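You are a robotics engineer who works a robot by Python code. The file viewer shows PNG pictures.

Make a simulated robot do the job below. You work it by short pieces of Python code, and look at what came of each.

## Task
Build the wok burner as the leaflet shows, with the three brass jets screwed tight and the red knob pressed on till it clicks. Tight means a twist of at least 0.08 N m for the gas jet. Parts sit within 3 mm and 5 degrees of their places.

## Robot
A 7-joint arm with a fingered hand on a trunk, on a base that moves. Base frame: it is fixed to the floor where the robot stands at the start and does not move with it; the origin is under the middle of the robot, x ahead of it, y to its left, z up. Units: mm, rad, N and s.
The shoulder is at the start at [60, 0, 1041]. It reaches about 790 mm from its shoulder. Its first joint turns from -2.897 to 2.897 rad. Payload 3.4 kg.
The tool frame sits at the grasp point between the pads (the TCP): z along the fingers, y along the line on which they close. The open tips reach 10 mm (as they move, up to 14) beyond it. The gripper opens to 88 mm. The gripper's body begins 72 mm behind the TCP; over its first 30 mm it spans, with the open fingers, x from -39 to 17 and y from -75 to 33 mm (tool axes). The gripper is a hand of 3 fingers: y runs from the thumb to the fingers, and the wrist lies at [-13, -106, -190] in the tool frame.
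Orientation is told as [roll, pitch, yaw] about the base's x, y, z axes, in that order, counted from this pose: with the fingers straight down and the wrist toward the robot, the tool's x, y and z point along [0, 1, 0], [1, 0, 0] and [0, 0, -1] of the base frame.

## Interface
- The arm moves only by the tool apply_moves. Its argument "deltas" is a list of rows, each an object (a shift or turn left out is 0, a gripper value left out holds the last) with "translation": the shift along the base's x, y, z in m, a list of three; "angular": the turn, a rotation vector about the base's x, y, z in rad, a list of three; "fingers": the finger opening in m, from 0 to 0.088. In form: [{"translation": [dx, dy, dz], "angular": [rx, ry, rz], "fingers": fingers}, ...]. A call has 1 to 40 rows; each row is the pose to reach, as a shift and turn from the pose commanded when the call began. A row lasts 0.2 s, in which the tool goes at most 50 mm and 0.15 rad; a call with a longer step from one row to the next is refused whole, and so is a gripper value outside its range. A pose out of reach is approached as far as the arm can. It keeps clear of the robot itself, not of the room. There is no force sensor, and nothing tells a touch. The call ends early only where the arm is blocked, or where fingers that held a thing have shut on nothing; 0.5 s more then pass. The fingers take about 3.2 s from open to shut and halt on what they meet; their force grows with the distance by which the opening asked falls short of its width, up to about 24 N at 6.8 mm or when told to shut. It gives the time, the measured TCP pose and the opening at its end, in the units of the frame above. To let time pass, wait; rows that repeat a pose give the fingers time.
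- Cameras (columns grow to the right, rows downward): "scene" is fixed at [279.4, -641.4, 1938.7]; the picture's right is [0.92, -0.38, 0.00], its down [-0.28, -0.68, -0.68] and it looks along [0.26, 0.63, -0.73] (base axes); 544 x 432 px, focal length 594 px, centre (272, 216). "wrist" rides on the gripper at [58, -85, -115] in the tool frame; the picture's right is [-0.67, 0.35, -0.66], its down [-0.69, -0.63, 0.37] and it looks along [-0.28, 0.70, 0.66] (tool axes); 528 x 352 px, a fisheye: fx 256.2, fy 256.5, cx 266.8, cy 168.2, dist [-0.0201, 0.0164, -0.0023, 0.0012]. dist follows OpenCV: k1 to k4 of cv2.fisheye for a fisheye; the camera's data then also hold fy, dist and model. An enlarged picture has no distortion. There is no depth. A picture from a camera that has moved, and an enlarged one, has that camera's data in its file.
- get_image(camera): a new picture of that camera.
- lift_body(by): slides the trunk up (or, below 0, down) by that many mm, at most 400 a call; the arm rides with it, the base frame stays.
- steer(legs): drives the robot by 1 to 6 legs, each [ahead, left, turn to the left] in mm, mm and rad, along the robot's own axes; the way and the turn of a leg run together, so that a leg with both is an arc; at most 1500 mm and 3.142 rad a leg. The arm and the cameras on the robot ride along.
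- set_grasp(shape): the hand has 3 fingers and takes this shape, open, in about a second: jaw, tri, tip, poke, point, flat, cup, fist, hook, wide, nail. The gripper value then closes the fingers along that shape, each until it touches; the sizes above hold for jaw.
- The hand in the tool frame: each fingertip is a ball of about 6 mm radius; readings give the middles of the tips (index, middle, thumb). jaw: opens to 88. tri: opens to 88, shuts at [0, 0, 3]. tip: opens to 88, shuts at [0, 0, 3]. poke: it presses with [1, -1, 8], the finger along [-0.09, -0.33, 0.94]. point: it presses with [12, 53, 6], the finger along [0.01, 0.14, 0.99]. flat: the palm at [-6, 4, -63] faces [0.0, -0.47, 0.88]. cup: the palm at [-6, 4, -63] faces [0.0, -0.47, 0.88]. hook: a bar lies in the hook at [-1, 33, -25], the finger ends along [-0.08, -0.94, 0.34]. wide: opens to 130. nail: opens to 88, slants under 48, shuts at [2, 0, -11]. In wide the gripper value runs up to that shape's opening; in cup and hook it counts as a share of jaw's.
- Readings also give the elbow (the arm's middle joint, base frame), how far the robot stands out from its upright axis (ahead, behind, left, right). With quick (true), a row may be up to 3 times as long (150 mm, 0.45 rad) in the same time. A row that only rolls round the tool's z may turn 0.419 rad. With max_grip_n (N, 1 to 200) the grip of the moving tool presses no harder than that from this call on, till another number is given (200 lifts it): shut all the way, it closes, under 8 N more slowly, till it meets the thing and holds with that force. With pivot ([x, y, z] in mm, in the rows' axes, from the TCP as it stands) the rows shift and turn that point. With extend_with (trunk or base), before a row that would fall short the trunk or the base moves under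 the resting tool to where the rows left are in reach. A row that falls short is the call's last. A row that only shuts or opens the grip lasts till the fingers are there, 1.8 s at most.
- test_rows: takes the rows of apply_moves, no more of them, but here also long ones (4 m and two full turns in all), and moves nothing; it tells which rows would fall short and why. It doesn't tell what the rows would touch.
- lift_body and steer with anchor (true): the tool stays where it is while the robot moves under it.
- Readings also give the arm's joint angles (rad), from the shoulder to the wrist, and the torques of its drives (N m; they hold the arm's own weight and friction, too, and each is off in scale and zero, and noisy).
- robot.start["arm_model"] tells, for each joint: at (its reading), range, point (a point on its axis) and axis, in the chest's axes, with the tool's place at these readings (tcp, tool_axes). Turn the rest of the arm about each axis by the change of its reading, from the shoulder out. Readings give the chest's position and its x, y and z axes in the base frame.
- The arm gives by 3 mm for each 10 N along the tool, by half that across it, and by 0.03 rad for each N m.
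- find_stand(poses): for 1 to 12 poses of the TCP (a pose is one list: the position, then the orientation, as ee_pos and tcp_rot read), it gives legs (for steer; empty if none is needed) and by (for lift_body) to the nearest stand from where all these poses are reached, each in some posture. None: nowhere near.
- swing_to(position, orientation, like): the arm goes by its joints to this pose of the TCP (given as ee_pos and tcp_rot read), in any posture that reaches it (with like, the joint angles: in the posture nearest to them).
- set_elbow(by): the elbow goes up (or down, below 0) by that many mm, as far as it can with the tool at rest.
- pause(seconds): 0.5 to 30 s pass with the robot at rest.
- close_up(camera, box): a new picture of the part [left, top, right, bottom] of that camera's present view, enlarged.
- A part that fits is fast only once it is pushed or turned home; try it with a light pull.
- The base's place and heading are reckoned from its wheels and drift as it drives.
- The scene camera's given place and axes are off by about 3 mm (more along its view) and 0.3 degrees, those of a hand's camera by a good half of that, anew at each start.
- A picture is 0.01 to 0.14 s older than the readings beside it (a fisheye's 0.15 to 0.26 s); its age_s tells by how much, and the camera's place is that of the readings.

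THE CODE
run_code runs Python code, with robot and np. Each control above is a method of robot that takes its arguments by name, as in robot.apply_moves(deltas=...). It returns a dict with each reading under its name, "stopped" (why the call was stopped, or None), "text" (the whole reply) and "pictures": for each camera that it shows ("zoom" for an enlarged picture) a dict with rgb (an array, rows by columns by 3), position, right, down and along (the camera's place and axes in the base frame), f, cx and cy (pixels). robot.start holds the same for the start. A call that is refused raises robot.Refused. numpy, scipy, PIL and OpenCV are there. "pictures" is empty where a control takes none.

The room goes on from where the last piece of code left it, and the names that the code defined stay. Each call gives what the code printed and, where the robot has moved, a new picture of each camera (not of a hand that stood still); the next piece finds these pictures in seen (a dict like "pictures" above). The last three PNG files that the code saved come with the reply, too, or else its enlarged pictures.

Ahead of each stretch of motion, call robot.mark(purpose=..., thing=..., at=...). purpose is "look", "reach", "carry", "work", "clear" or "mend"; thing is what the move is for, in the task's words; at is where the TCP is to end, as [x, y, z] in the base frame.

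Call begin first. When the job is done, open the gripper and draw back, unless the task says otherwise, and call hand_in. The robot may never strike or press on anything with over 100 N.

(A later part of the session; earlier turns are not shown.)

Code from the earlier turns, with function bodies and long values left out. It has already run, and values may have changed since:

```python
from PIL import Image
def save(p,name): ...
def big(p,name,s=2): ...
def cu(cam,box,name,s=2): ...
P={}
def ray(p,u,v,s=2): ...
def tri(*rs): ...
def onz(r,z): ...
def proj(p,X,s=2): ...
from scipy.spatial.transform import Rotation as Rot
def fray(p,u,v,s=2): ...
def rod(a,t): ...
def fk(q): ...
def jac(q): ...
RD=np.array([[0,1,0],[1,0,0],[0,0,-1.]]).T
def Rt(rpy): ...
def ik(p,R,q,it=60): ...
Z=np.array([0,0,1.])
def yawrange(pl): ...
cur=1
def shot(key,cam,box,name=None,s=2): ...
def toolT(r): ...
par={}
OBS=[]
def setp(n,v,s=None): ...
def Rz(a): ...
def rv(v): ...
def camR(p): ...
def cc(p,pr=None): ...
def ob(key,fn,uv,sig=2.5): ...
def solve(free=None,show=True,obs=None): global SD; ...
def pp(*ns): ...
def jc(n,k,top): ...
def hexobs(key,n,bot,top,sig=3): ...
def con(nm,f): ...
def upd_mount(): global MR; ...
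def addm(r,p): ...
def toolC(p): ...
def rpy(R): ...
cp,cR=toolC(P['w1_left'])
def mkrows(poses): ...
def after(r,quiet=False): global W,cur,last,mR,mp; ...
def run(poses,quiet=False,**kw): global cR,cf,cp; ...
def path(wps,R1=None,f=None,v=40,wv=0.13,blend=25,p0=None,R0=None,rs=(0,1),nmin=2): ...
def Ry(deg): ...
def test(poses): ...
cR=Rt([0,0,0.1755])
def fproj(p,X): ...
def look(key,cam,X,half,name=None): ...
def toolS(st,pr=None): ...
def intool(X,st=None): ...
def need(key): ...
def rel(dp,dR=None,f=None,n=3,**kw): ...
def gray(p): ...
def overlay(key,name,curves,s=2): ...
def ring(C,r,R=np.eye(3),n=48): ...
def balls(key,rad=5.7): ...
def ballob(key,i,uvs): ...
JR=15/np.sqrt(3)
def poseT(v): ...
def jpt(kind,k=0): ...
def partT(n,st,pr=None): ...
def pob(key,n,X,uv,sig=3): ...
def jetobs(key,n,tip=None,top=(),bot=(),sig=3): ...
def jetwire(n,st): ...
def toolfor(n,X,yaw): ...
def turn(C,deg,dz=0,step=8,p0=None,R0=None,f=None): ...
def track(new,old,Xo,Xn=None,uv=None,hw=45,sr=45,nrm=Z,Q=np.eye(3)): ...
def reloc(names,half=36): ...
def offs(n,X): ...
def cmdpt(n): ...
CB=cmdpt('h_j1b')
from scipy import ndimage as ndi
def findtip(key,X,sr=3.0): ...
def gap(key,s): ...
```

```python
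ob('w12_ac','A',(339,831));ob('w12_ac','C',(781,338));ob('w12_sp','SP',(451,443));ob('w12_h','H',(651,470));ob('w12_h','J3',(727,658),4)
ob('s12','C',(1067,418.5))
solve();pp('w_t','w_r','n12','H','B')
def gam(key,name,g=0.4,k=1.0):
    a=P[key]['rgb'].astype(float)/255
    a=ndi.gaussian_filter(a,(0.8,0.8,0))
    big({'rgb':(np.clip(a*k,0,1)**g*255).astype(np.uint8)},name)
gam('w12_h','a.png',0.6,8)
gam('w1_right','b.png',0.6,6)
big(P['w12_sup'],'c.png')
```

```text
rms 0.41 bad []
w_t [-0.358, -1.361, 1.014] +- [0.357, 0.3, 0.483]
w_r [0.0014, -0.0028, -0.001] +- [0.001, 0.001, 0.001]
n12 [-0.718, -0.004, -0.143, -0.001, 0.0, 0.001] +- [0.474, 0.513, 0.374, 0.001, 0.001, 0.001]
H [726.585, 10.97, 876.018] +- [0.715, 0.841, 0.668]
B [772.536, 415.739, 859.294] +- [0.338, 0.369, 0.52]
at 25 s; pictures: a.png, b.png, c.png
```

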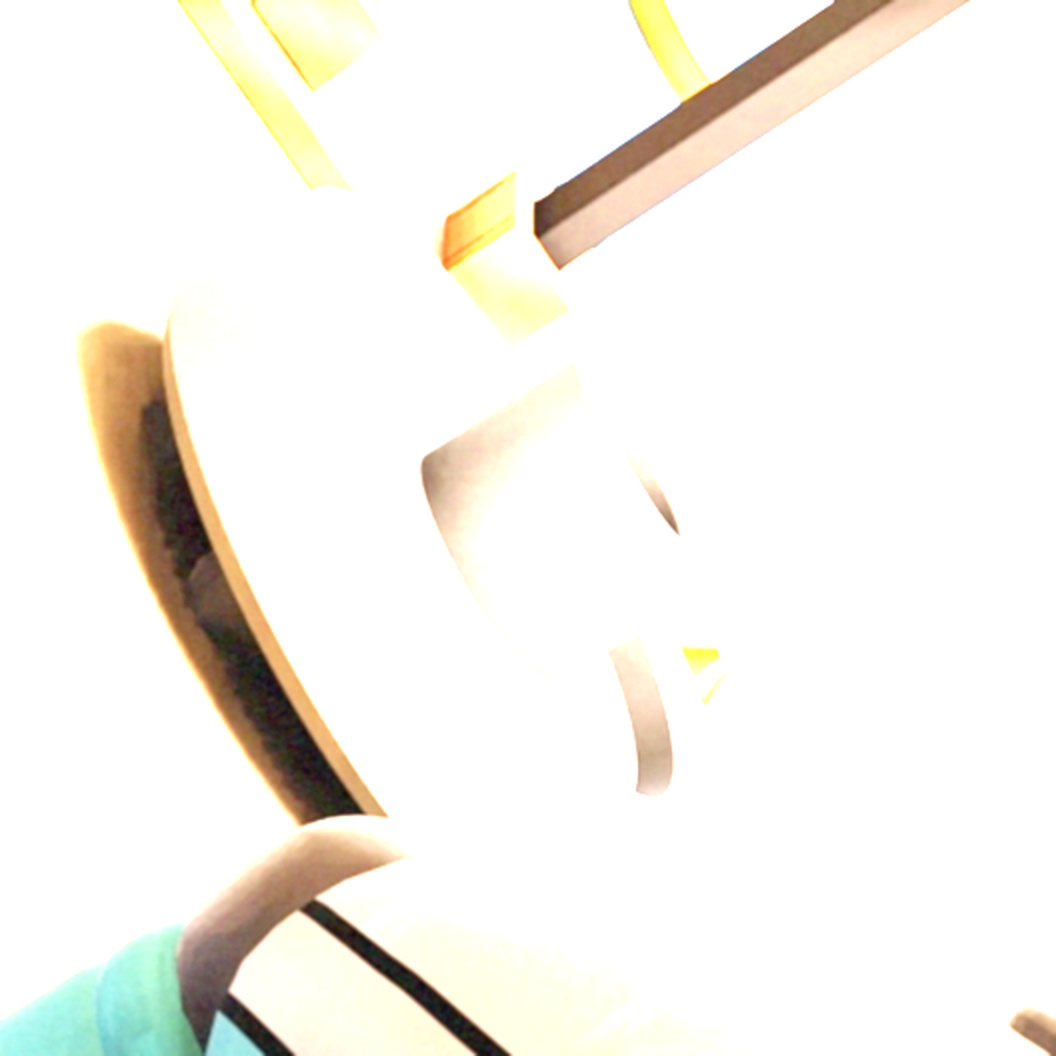

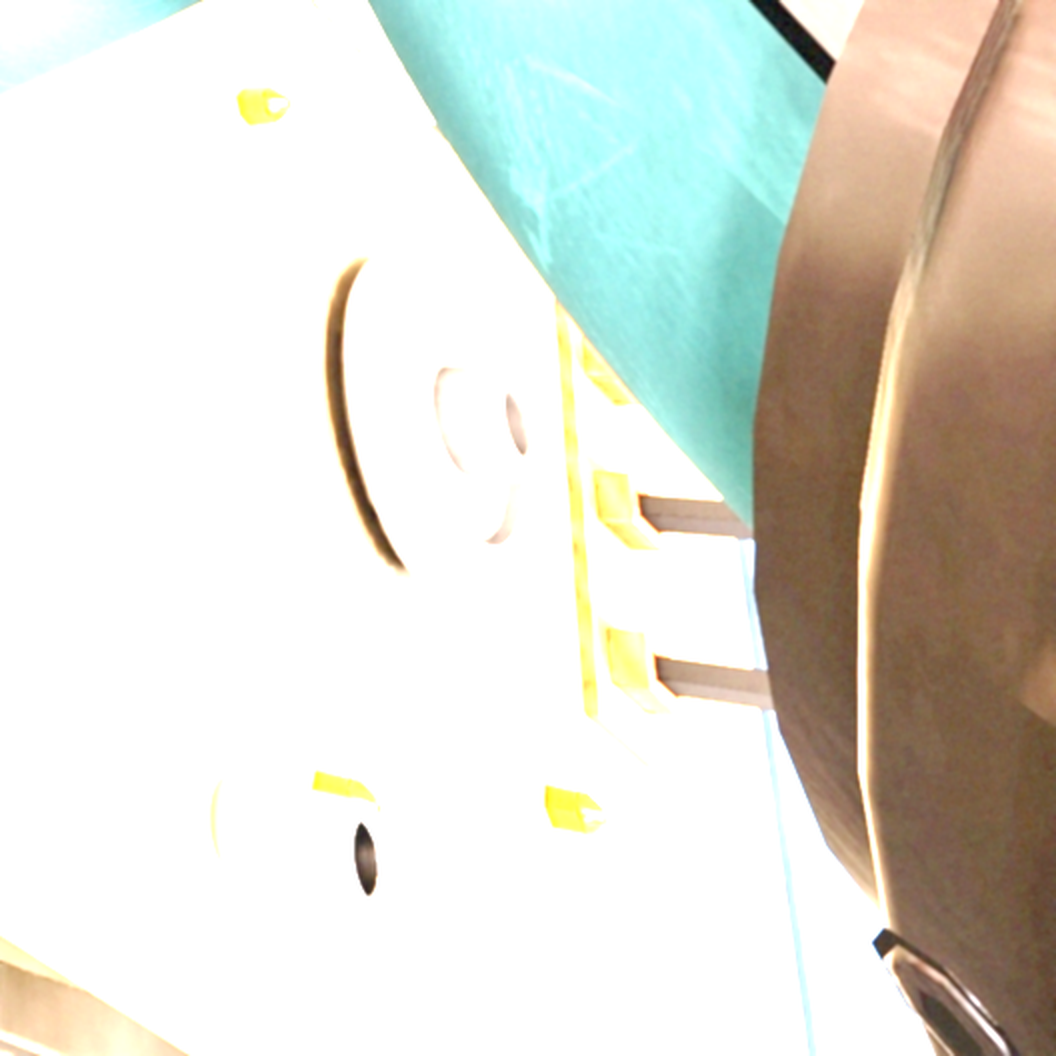

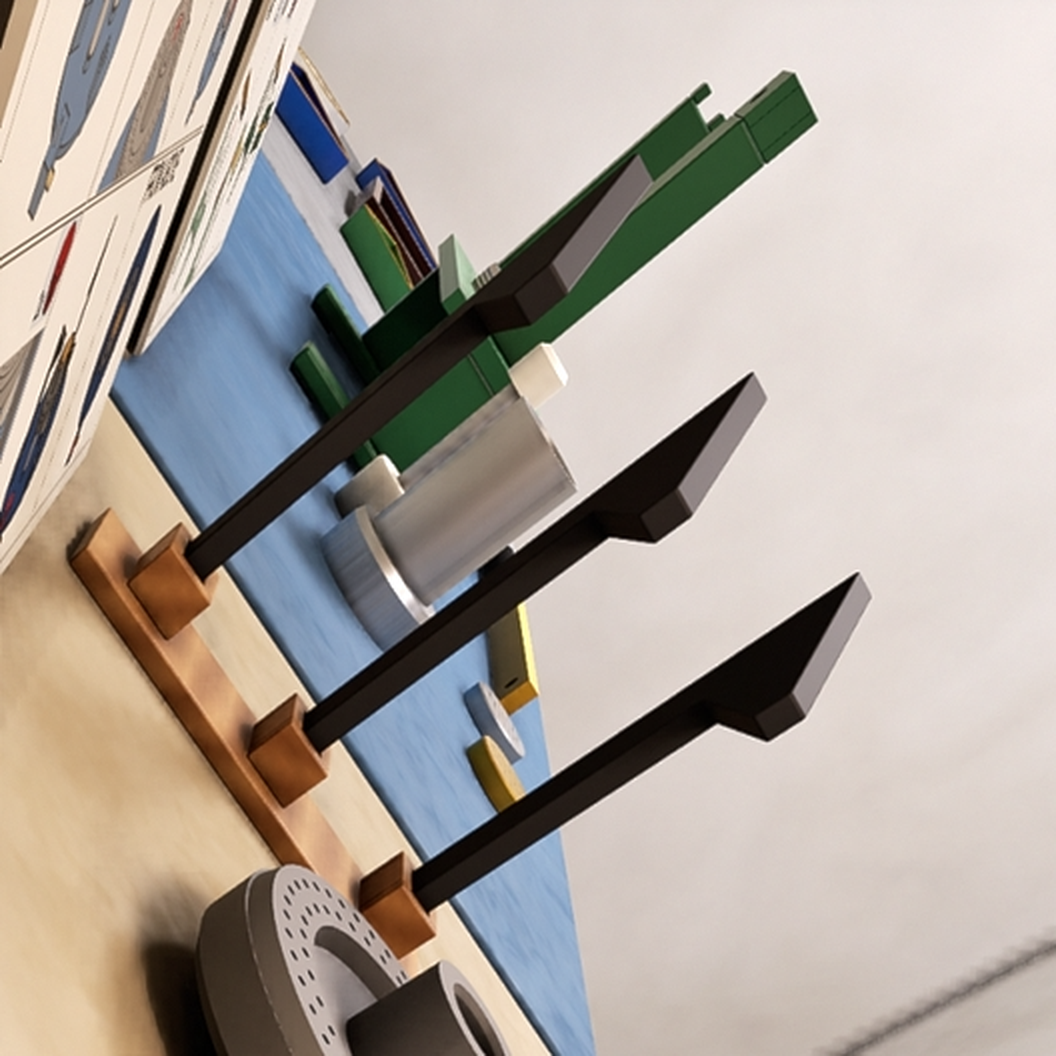

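```python
pg=onz(ray(cc(P['w12_h']),212,595),par['zt'][0]+1);print(pg,pg-par['H'])
def avgshot(key,cam,X,half,n=8):
    L=[look(key,cam,X,half)['rgb'].astype(float) for i in range(n)]
    print('noise',np.std(L[0]-L[1]))
    P[key]['avg']=np.mean(L,0)
def showavg(key,name,hi=25,curves=()):
    a=P[key]['avg'];P[key]['rgb']=(np.clip(a/hi,0,1)**0.7*255).astype(np.uint8);overlay(key,name,curves)
avgshot('w12_peg','wrist',pg,22)
showavg('w12_peg','a.png',25)
```

```text
[751.75  43.55 820.08] [ 25.17  32.58 -55.94]
noise 6.2949338286175776
at 25 s; pictures: a.png
```

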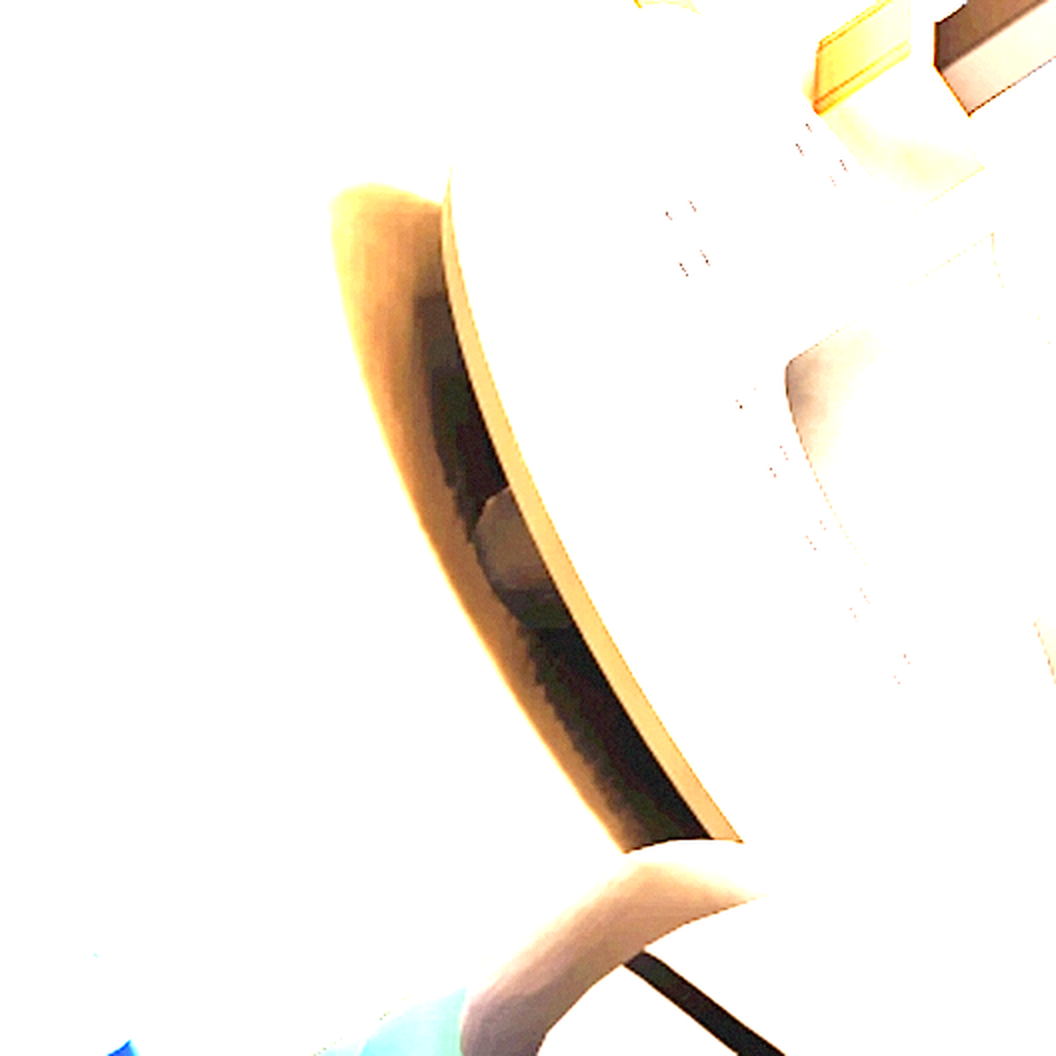

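```python
GO=np.array([0,-3.0,0])   # jet axis in the upright tool frame
def at(C,yaw,z,f=None):
    Q=Rz(np.radians(yaw));p=C-Q@GO;return (np.array([p[0],p[1],z]),Q@RD,f)
def yawnow(): return np.degrees(rpy(cR)[2])
def sweep(C,y0,y1,z0,z1,step=8.3,tilt=None):
    n=int(np.ceil(abs(y1-y0)/step));out=[]
    for i in range(1,n+1):
        s=i/n;p,R,f=at(C,y0+(y1-y0)*s,z0+(z1-z0)*s)
        if tilt is not None: R=R@rv(tilt*(1-s))
        out.append((p,R,f))
    return out
def back(C,y1,z,op=34):
    y0=yawnow();tilt=Rot.from_matrix(Ry(y0).T@cR).as_rotvec()
    p=cp.copy();p[2]=z
    return [(cp,cR,op),(p,cR,None)]+sweep(C,y0,y1,z,z,tilt=tilt)
ps=back(CB,98,864)
r=run(ps)
reloc(['C','SP','T2']);print('stud in tool',intool(par['B']))
look('w13','wrist',par['B']+[0,0,0],48,'a.png')
```

```text
st 13 t 31.9 stopped None | tcp [769.59 415.47 863.29] rpy [-0.06  0.11 98.04] | err [ 1.33 -1.65 -0.71] [-0.1  -0.07  0.04] w 35.7
   tips [[5.0, 23.2, 2.9], [-9.1, 22.7, 3.7], [0.2, -23.9, 0.9]] q [0.222, 0.988, 0.316, 1.059, 0.419, 1.157, -1.758] tq [-0.64, -12.68, 1.64, -4.39, 0.26, 0.18, -0.01] trunk [-514.0, 76.0]
   EXTRA ["joints allow a turn about the tool's z of: [3.491, -0.349]"]
[('C', [460.1, 446.3], 0.97), ('SP', [575.5, 620.4], 0.96), ('T2', [471.2, 438.1], 0.98)]
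rms 1.32 bad [('w13_T2', 'T2', 1.8)]
stud in tool [-1.77 -0.65  5.46]
at 32 s; pictures: scene, wrist, a.png
```

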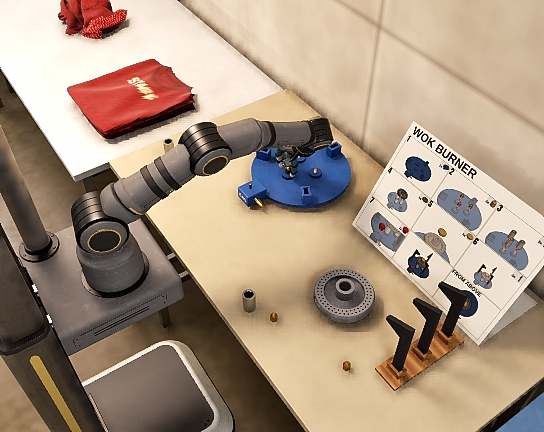

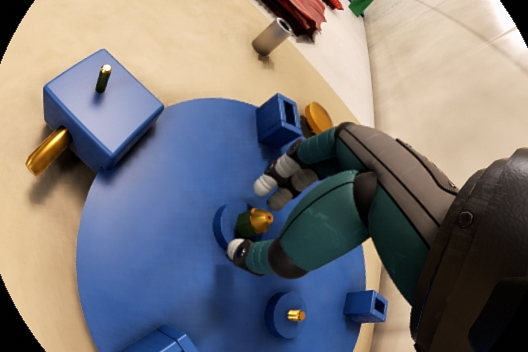

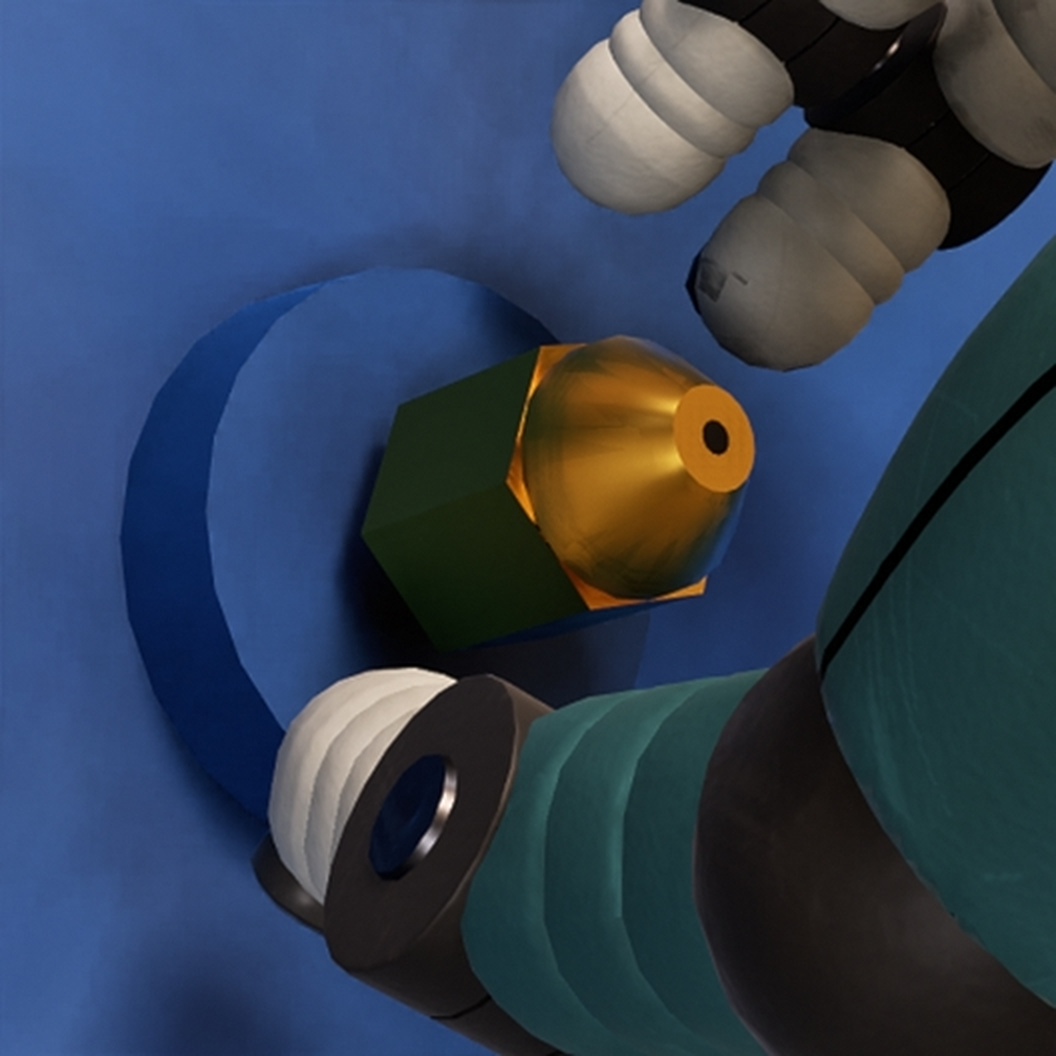

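```python
def stroke(C,y1,dz):
    return [(cp,cR,0)]+sweep(C,yawnow(),y1,cp[2],cp[2]+dz)
def basemove():
    out=[]
    for n,old,uv in [('SP','s_valve',(464,321))]:
        k='s%d_%s'%(cur,n);look(k,'scene',par[n],30);u,sc=track(k,old,par[n],uv=uv)
        out.append((n,(onz(ray(cc(P[k]),*u),par[n][2])-par[n])[:2].round(2).tolist(),round(sc,2)))
    for n,uv in [('S2',(951,127)),('S3',(617,669))]:
        X=onz(ray(cc(P['s_base']),*uv),871);k='s%d_%s'%(cur,n);look(k,'scene',X,45);u,sc=track(k,'s_base',X,uv=uv)
        out.append((n,(onz(ray(cc(P[k]),*u),871)-X)[:2].round(2).tolist(),round(sc,2)))
    print('base shift',out)
def report(s):
    look('w%d'%cur,'wrist',par[s],44,'a.png');look('s%d'%cur,'scene',par[s]+[0,0,3],28,'b.png');g=gap('s%d'%cur,s);basemove()
    a=P['w%d'%cur]['rgb'];b=P['s%d'%cur]['rgb'];m=np.zeros((528,528+544,3),np.uint8);m[:a.shape[0],:a.shape[1]]=a;m[:432,528:]=b
    import os;os.remove('b.png');Image.fromarray(m).save('a.png');return g
r=run(stroke(CB,-82,-0.8));report('B')
```

```text
st 14 t 38.8 stopped None | tcp [775.15 416.3  864.26] rpy [  0.16  -0.28 -81.96] | err [ 0.95 -1.65  1.06] [-0.26 -0.2   0.04] w 6.6
   tips [[4.8, 6.4, 2.9], [-8.2, 9.8, 3.2], [0.8, -10.1, 2.3]] q [-0.803, 1.403, -1.297, 0.878, 0.614, 1.489, 1.632] tq [-1.13, -12.87, -4.39, -1.89, -0.17, 0.67, -0.03] trunk [-514.0, 76.0]
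   EXTRA ["joints allow a turn about the tool's z of: [0.175, -3.491]"]
s14 tip px [533.91 376.56] gap 1.38 side 1.48
base shift [('SP', [-0.14, 0.12], 0.95), ('S2', [0.11, 0.04], 0.99), ('S3', [0.02, -0.1], 0.8)]
at 39 s; pictures: scene, wrist, a.png
```

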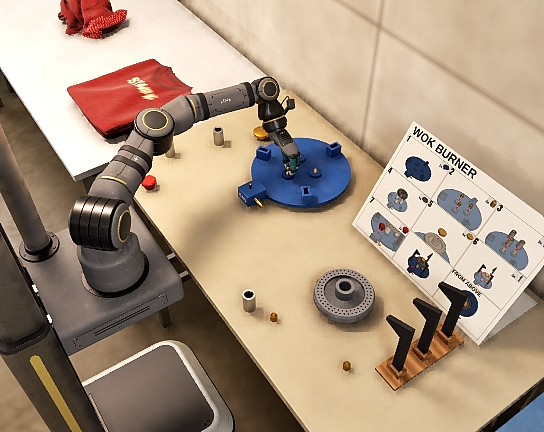

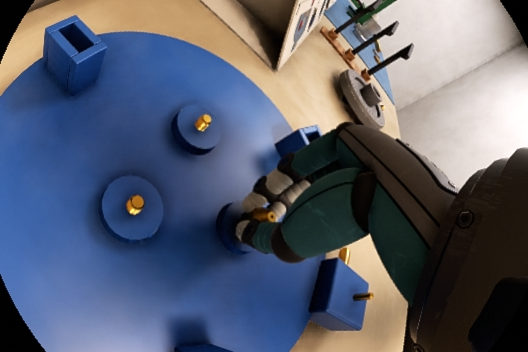

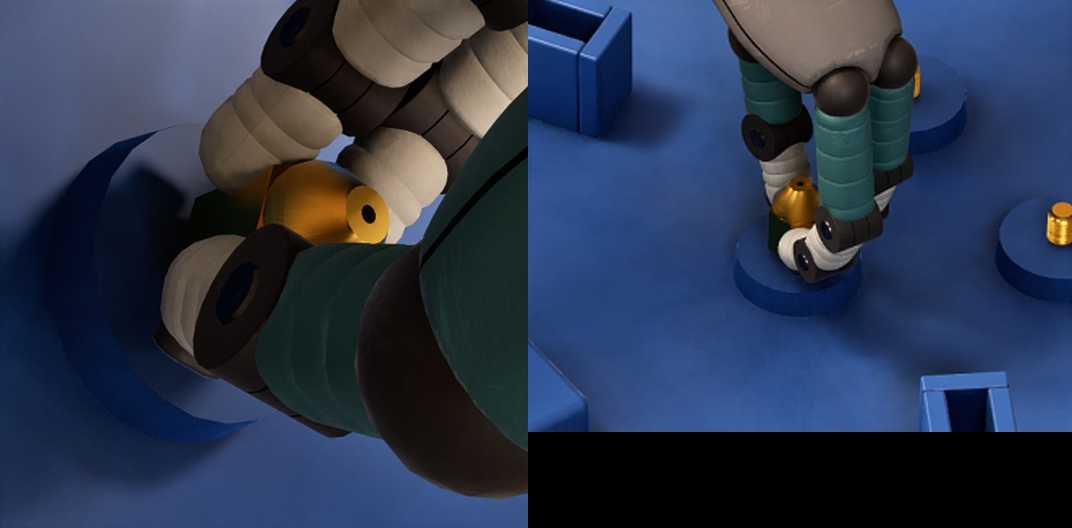

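```python
def gap(key,s,zr=(-1,5.5)):
    p=P[key];c=cc(p);X=par[s];pxmm=p['f']/((X-c['position'])@c['along'])
    g=p['rgb'][:,:,0].astype(float);L=ndi.gaussian_laplace(g,0.55*pxmm)
    zs=np.arange(zr[0],zr[1],0.05);ss=np.arange(-0.6,0.61,0.05)
    G=X+np.array([0,0,12.])+zs[:,None,None]*Z+ss[None,:,None]*c['right']
    uv=proj(c,G,1)-0.5;val=ndi.map_coordinates(L,[uv[...,1],uv[...,0]],order=3)
    i,j=np.unravel_index(val.argmax(),val.shape);print(key,'gap %.2f side %.2f'%(zs[i],ss[j]));return zs[i]
for k in ('s11','s12','s14'): gap(k,'B')
r=run(back(CB,98,861.2),quiet=True)
assert not r['stopped']
r=run(stroke(CB,-82,-0.8));report('B')
```

```text
s11 gap 4.00 side -0.10
s12 gap 3.70 side -0.05
s14 gap 3.05 side 0.00
   EXTRA ["joints allow a turn about the tool's z of: [3.316, -0.349]"]
st 16 t 51.7 stopped None | tcp [776.65 416.15 861.34] rpy [  0.31  -0.64 -81.96] | err [ 2.45 -1.8   0.94] [-0.59 -0.4   0.04] w 5.4
   tips [[4.0, 6.3, 3.3], [-10.4, 10.0, 4.0], [0.5, -9.9, 2.4]] q [-0.801, 1.415, -1.304, 0.867, 0.62, 1.489, 1.639] tq [-2.08, -14.12, -4.58, -2.53, -0.06, 0.63, -0.02] trunk [-514.0, 76.0]
   EXTRA ["joints allow a turn about the tool's z of: [0.175, -3.491]"]
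s16 gap 2.45 side 0.00
base shift [('SP', [-0.15, 0.13], 0.96), ('S2', [0.11, 0.04], 0.99), ('S3', [0.02, -0.1], 0.8)]
at 52 s; pictures: scene, wrist, a.png
```

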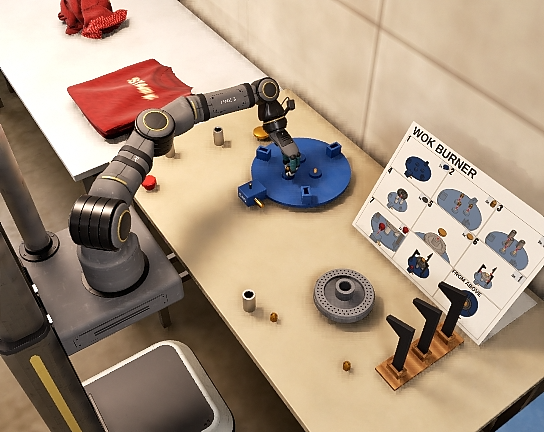

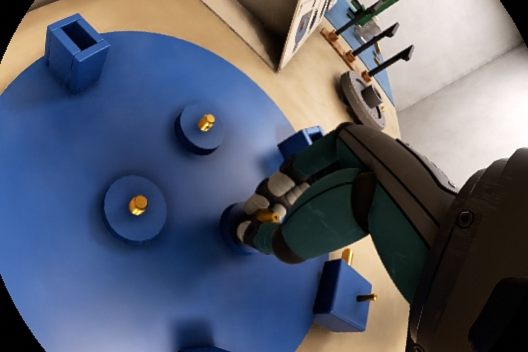

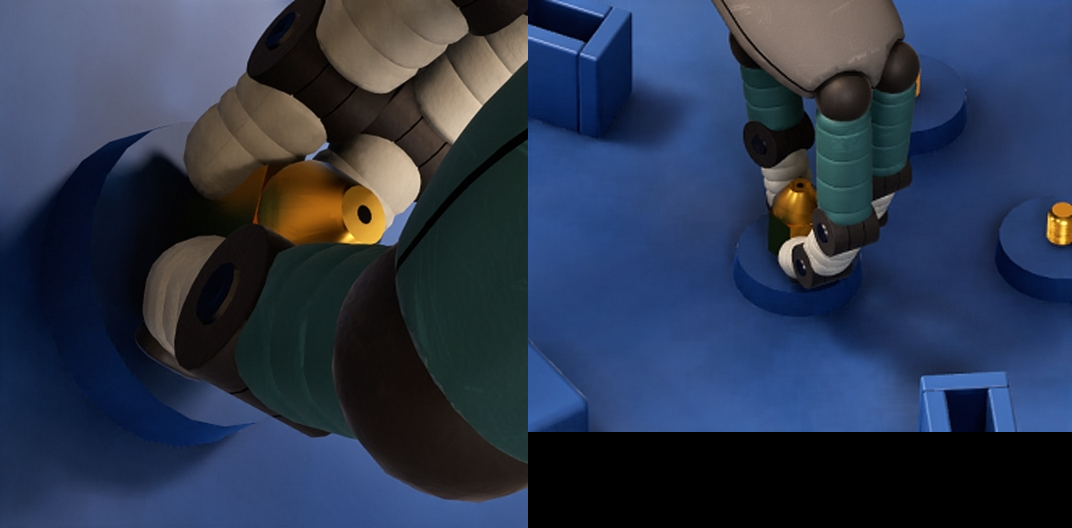

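```python
for z in (861.0,860.8):
    r=run(back(CB,98,z),quiet=True)
    assert not r['stopped']
    r=run(stroke(CB,-82,-0.6));report('B')
    assert not r['stopped']
```

```text
EXTRA ["joints allow a turn about the tool's z of: [3.316, -0.349]"]
st 18 t 64.6 stopped None | tcp [776.83 416.87 861.34] rpy [ -0.04  -0.47 -81.95] | err [ 2.63 -1.08  0.94] [-0.47 -0.03  0.05] w 5.6
   tips [[3.8, 8.3, 3.4], [-8.5, 10.3, 3.7], [0.5, -10.3, 2.2]] q [-0.798, 1.41, -1.292, 0.864, 0.611, 1.494, 1.639] tq [-2.38, -13.54, -3.91, -2.6, 0.28, 0.79, -0.07] trunk [-514.0, 76.0]
   EXTRA ["joints allow a turn about the tool's z of: [0.175, -3.491]"]
s18 gap 1.80 side -0.05
base shift [('SP', [-0.15, 0.13], 0.95), ('S2', [0.11, 0.04], 0.99), ('S3', [0.02, -0.1], 0.8)]
   EXTRA ["joints allow a turn about the tool's z of: [3.316, -0.349]"]
st 20 t 77.8 stopped None | tcp [775.36 416.68 859.57] rpy [ -0.01  -0.31 -82.06] | err [ 1.16 -1.27 -0.63] [-0.31 -0.03 -0.06] w 7.0
   tips [[6.5, 7.4, 2.8], [-9.4, 10.1, 3.6], [1.1, -9.1, 1.4]] q [-0.798, 1.41, -1.295, 0.867, 0.618, 1.492, 1.635] tq [-0.35, -13.0, -4.32, -1.41, -0.36, 0.56, -0.01] trunk [-514.0, 76.0]
   EXTRA ["joints allow a turn about the tool's z of: [0.175, -3.491]"]
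s20 gap 1.15 side 0.00
base shift [('SP', [-0.15, 0.13], 0.96), ('S2', [0.11, 0.04], 0.99), ('S3', [0.02, -0.1], 0.79)]
at 78 s; pictures: scene, wrist, a.png
```

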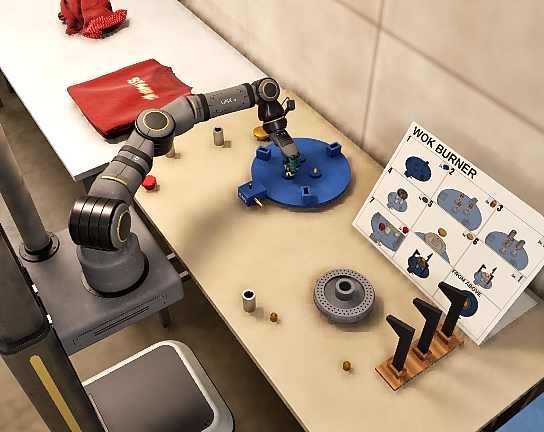

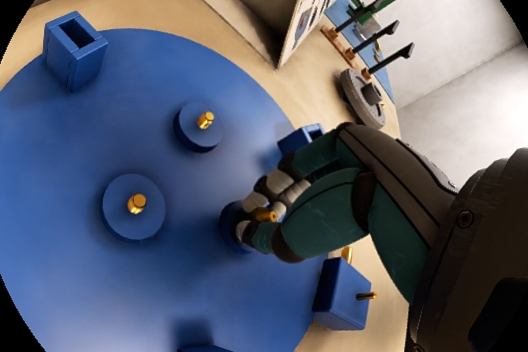

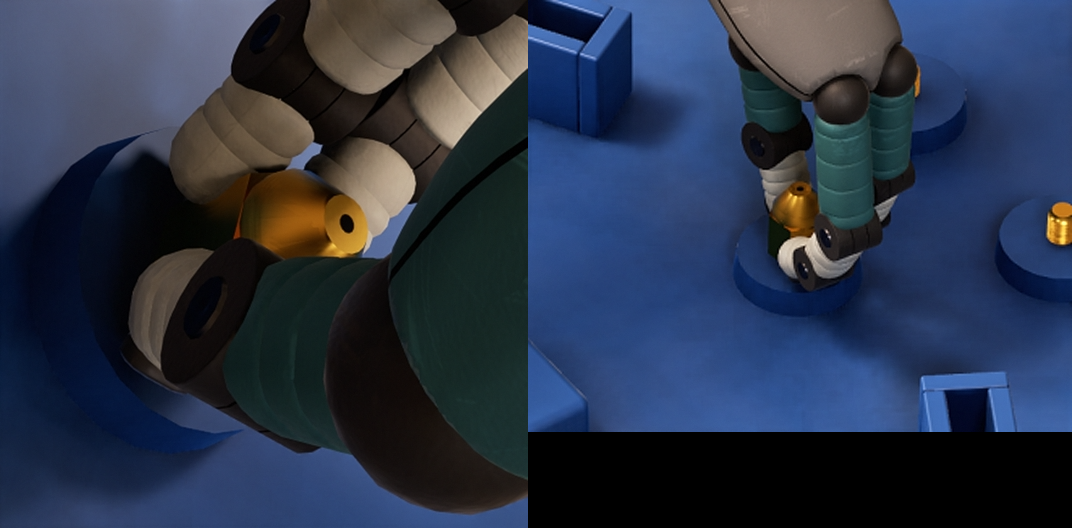

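```python
r=run(back(CB,98,860.6),quiet=True)
assert not r['stopped']
look('w%d'%cur,'wrist',par['B'],44,'c.png')
r=run(stroke(CB,-22,-0.3));report('B')
```

```text
EXTRA ["joints allow a turn about the tool's z of: [3.316, -0.349]"]
st 22 t 89.3 stopped None | tcp [776.42 419.99 859.86] rpy [  0.06  -0.48 -22.13] | err [ 4.07 -0.32 -0.44] [-0.13 -0.47 -0.13] w 5.1
   tips [[2.7, 5.3, 3.2], [-9.3, 9.4, 4.4], [-1.3, -11.7, 2.1]] q [-1.059, 1.037, -1.108, 1.616, 0.696, 0.536, 0.473] tq [-0.51, -10.65, -7.09, -2.82, -0.39, -0.24, 0.02] trunk [-514.0, 76.0]
   EXTRA ["joints allow a turn about the tool's z of: [1.222, -2.443]"]
s22 gap 0.80 side -0.05
base shift [('SP', [-0.12, 0.18], 0.97), ('S2', [0.1, 0.04], 0.99), ('S3', [0.06, -0.08], 0.79)]
at 89 s; pictures: scene, wrist, c.png, a.png
```

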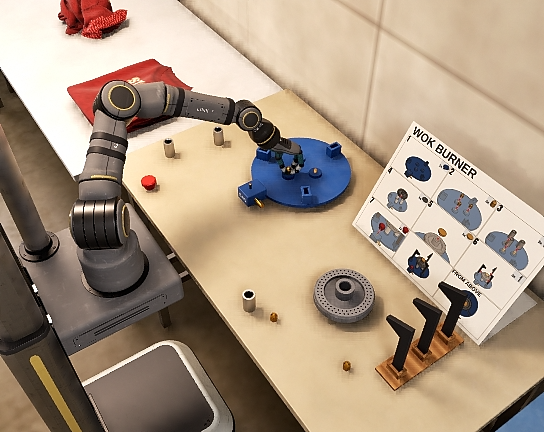

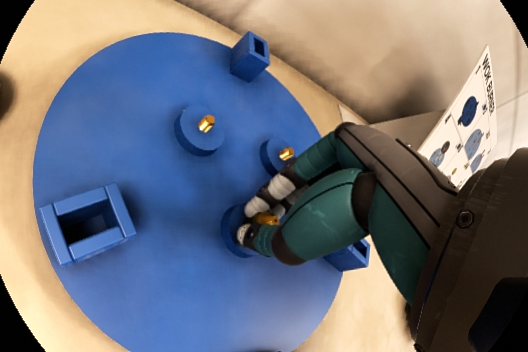

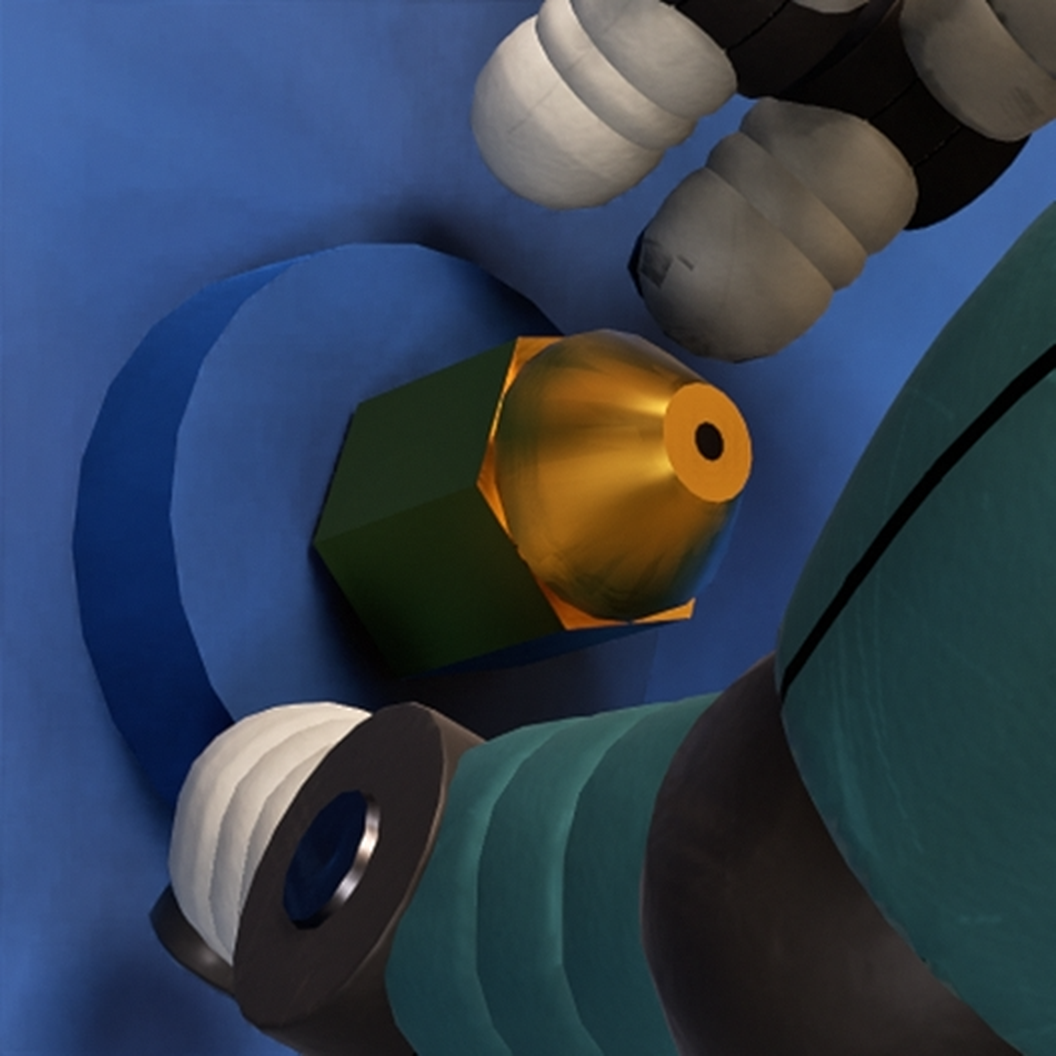

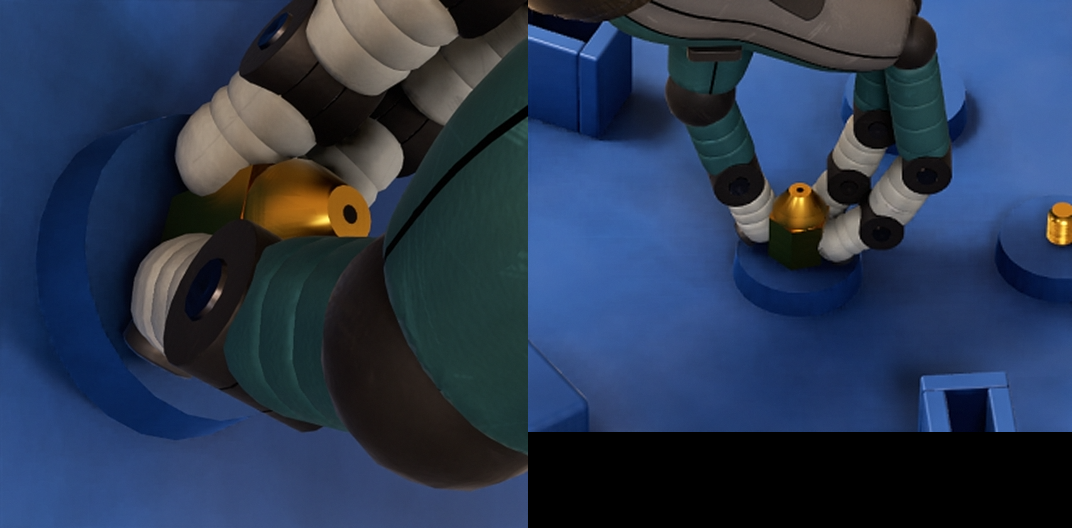

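```python
CB=CB+[0.7,0.2,0]
r=run(sweep(CB,-22,-82,cp[2],cp[2]-0.1,step=7));report('B')
```

```text
st 23 t 91.6 stopped None | tcp [776.75 416.48 860.48] rpy [ -0.09  -0.6  -81.66] | err [ 1.85 -1.67  0.28] [-0.6   0.    0.34] w 4.2
   tips [[5.2, 4.2, 2.9], [-11.1, 9.4, 3.7], [-2.0, -11.3, 1.6]] q [-0.796, 1.421, -1.311, 0.86, 0.63, 1.494, 1.628] tq [-1.07, -14.14, -5.07, -2.01, -0.26, 0.56, 0.05] trunk [-514.0, 76.0]
   EXTRA ["joints allow a turn about the tool's z of: [0.175, -3.491]"]
s23 gap 0.65 side 0.00
base shift [('SP', [-0.15, 0.13], 0.96), ('S2', [0.11, 0.04], 0.99), ('S3', [0.02, -0.09], 0.79)]
at 92 s; pictures: scene, wrist, a.png
```

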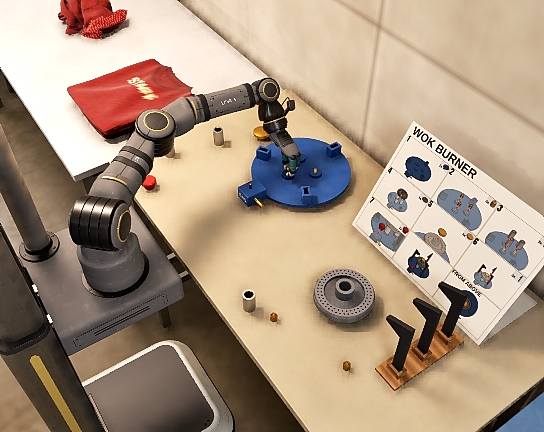

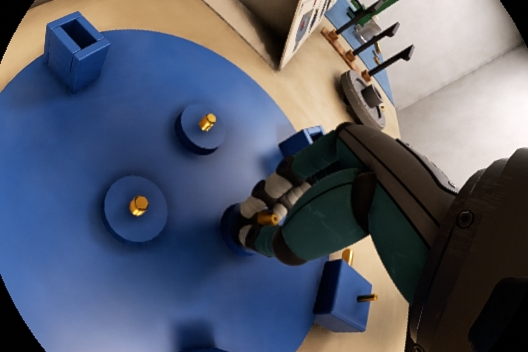

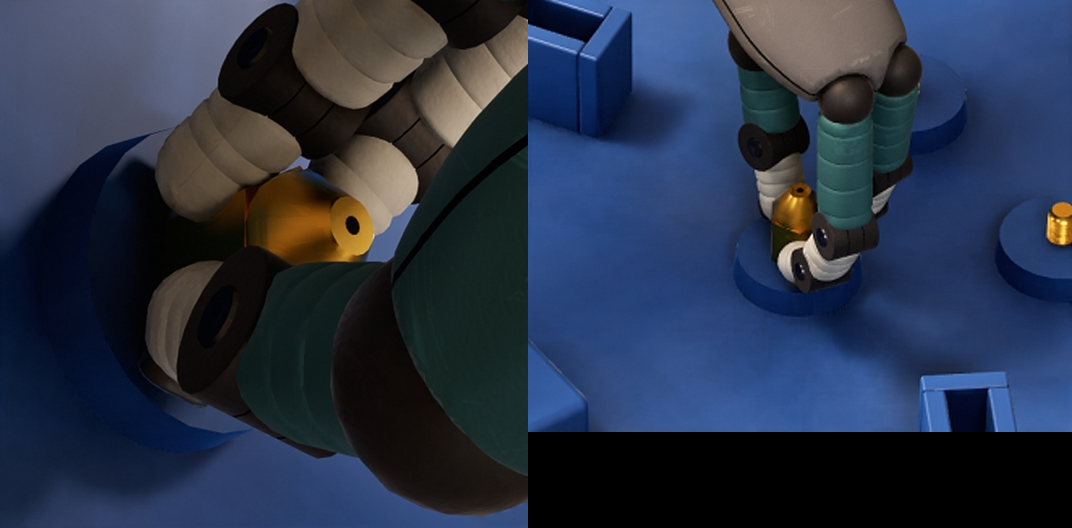

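```python
r=run(back(CB,50,860.6))
look('w%d'%cur,'wrist',par['B'],44,'a.png');print(cur)
print(fproj(W,[par[n] for n in ('A','C','SP','T2')]))
```

```text
st 24 t 96.9 stopped None | tcp [771.51 418.25 861.44] rpy [-0.39  0.11 50.05] | err [ 1.88 -1.41  0.84] [-0.33 -0.23  0.05] w 33.7
   tips [[4.3, 21.9, 3.8], [-9.1, 23.1, 2.4], [0.3, -23.8, 3.0]] q [0.089, 0.661, 0.124, 1.613, 0.764, 0.475, -1.328] tq [0.19, -10.86, 0.85, -4.33, 0.15, -0.03, 0.0] trunk [-514.0, 76.0]
   EXTRA ["joints allow a turn about the tool's z of: [2.618, -1.222]"]
24
[[299.76 162.78]
 [328.18 249.18]
 [ 31.06 270.39]
 [129.93 -49.27]]
at 97 s; pictures: scene, wrist, a.png
```

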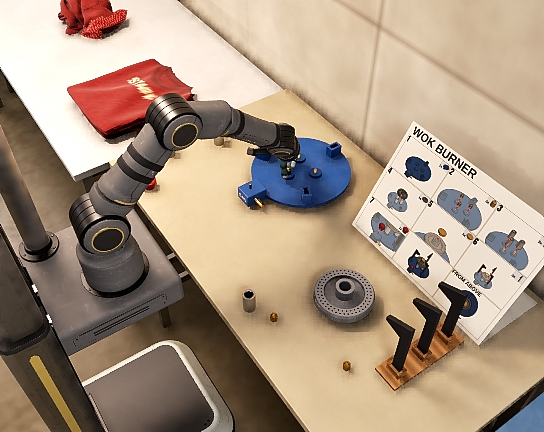

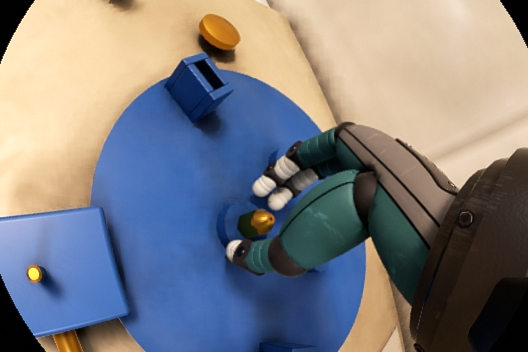

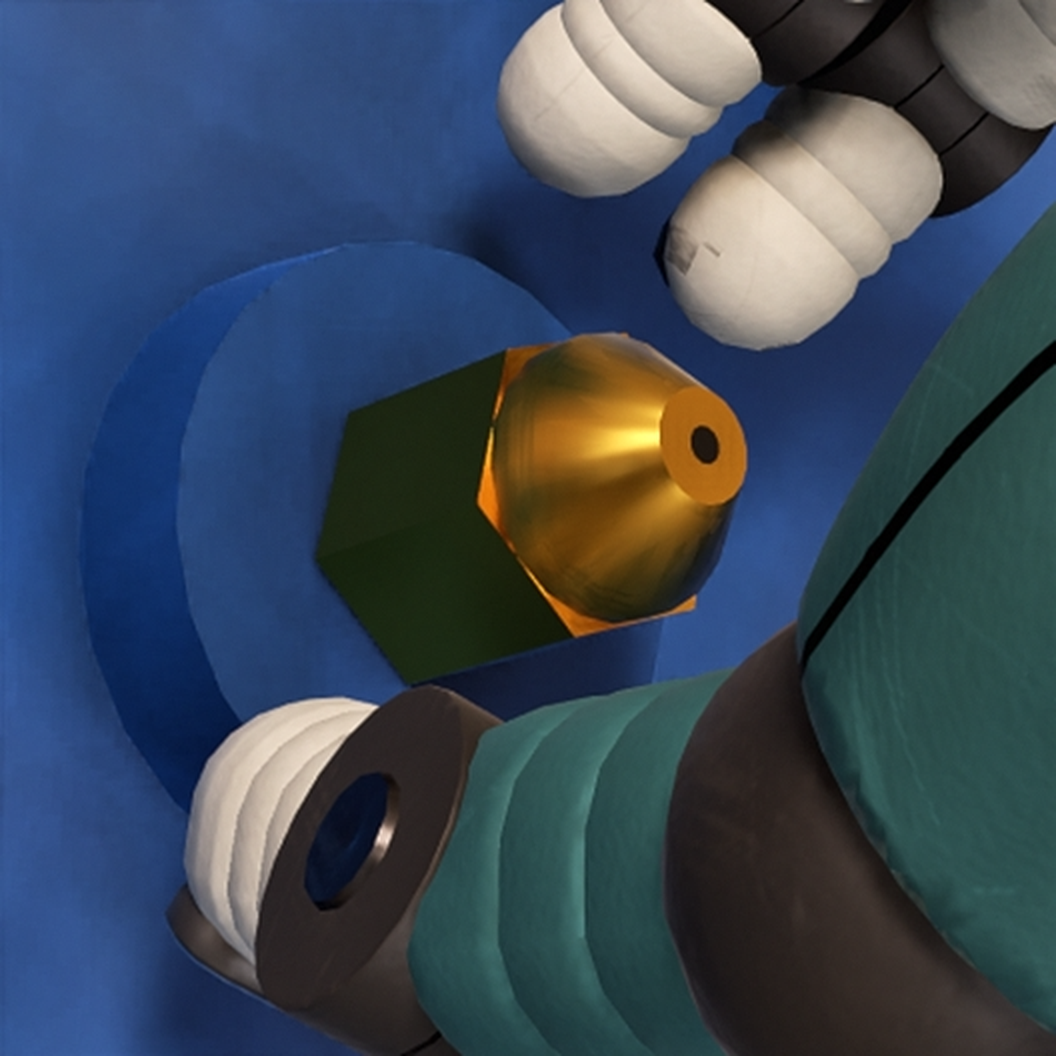

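```python
def circob(key,fn,uvs,sig=3,nm='circ'):
    """fn(pr)->(centre,R,radius)"""
    need(key);uvs=np.array(uvs,float)
    def f(pr,c):
        C,R,rad=fn(pr)
        d=c['along']+np.outer((uvs[:,0]/2-c['cx'])/c['f'],c['right'])+np.outer((uvs[:,1]/2-c['cy'])/c['f'],c['down'])
        X=c['position']+d*(((C-c['position'])@R[:,2])/(d@R[:,2]))[:,None]-C
        X/=np.linalg.norm(X,axis=1)[:,None];Y=C+rad*X;u=proj(c,Y);tg=proj(c,Y+0.01*np.cross(R[:,2],X))-u
        tg/=np.linalg.norm(tg,axis=1)[:,None]
        return ((uvs-u)[:,0]*tg[:,1]-(uvs-u)[:,1]*tg[:,0])/sig
    OBS.append((key,nm,f))
I3=np.eye(3)
def hexphase(key,s,tip,top,bot=(),boss=None):
    n0=len(OBS);need(key);st=P[key]['st'];c=cc(P[key]);nm='ph'
    X0=onz(ray(c,*tip),par[s][2]+12.5)
    an=np.array([np.arctan2(*(onz(ray(c,*uv),par[s][2]+4.5)-X0)[[1,0]]) for uv in top]+[np.arctan2(*(onz(ray(c,*uv),par[s][2]-9.5)-X0)[[1,0]]) for uv in bot])
    a0=np.angle(np.exp(6j*an).sum())/6
    setp('ph',[a0,0.3,22.0],[1,3 if boss else 0.01,0.5 if len(bot) else 0.01])
    ob(key,lambda pr:pr[s]+[0,0,pr['ph'][1]-10+pr['ph'][2]],tip,1.5)
    for a,uv,h in zip(an,list(top)+list(bot),[14]*len(top)+[0]*len(bot)):
        k=round((a-a0)/(np.pi/3))
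        ob(key,(lambda k,h:lambda pr:pr[s]+[JR*np.cos(pr['ph'][0]+k*np.pi/3),JR*np.sin(pr['ph'][0]+k*np.pi/3),pr['ph'][1]-10+h])(k,h),uv,2)
    if boss: circob(key,lambda pr:(pr[s]-[0,0,10],I3,17.0),boss,2)
    solve(['ph','n%d'%st],obs=OBS[n0:]);del OBS[n0:]
    yw=np.degrees(rpy(toolS(st)[1])[2]);v=par.pop('ph')
    print(key,'hex angle %.1f (in hand %.1f) gap %.2f height %.2f'%(np.degrees(v[0])%60,(np.degrees(v[0])-yw)%60,v[1],v[2]),'stud in tool',intool(par[s],st))
hexphase('w21','B',(709,440),[(518,337),(477,483),(566,629),(690,617)],[(358,404),(315,541)],[(418,245),(360,243),(250,296),(207,355),(178,432),(169,515),(180,620),(207,690),(478,266),(530,301)])
hexphase('w24','B',(705,444),[(507,350),(477,499),(574,637),(695,608),(627,333)],[(349,413),(316,556),(411,684)],[(410,242),(350,243),(240,307),(200,375),(180,460),(177,530),(190,620),(215,690),(475,262),(530,298)])
```

```text
rms 0.78 bad []
w21 hex angle 48.9 (in hand 11.1) gap 1.07 height 22.08 stud in tool [-3.02 -0.59  0.9 ]
rms 0.75 bad []
w24 hex angle 6.7 (in hand 16.6) gap 0.54 height 22.10 stud in tool [-3.   -0.84  2.17]
at 97 s; pictures: none, as the robot has not moved
```

```python
r=run(stroke(CB,-10,-0.3));report('B')
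big(P['w%d'%cur],'b.png')
```

```text
st 25 t 100.6 stopped None | tcp [777.91 420.07 861.94] rpy [  0.29  -0.42 -10.13] | err [ 5.46 -0.62  1.64] [ 0.21 -0.47 -0.13] w 3.6
   tips [[4.8, 5.2, 3.4], [-8.4, 8.1, 3.5], [6.8, 0.6, -0.5]] q [-0.949, 0.869, -0.939, 1.686, 0.686, 0.37, 0.18] tq [-0.97, -9.63, -4.43, -2.63, -0.23, 0.26, -0.03] trunk [-514.0, 76.0]
   EXTRA ["joints allow a turn about the tool's z of: [1.396, -2.269]"]
s25 gap 0.55 side 0.05
base shift [('SP', [-0.13, 0.19], 0.99), ('S2', [0.1, 0.04], 0.99), ('S3', [0.07, -0.1], 0.77)]
at 101 s; pictures: scene, wrist, a.png, b.png
```

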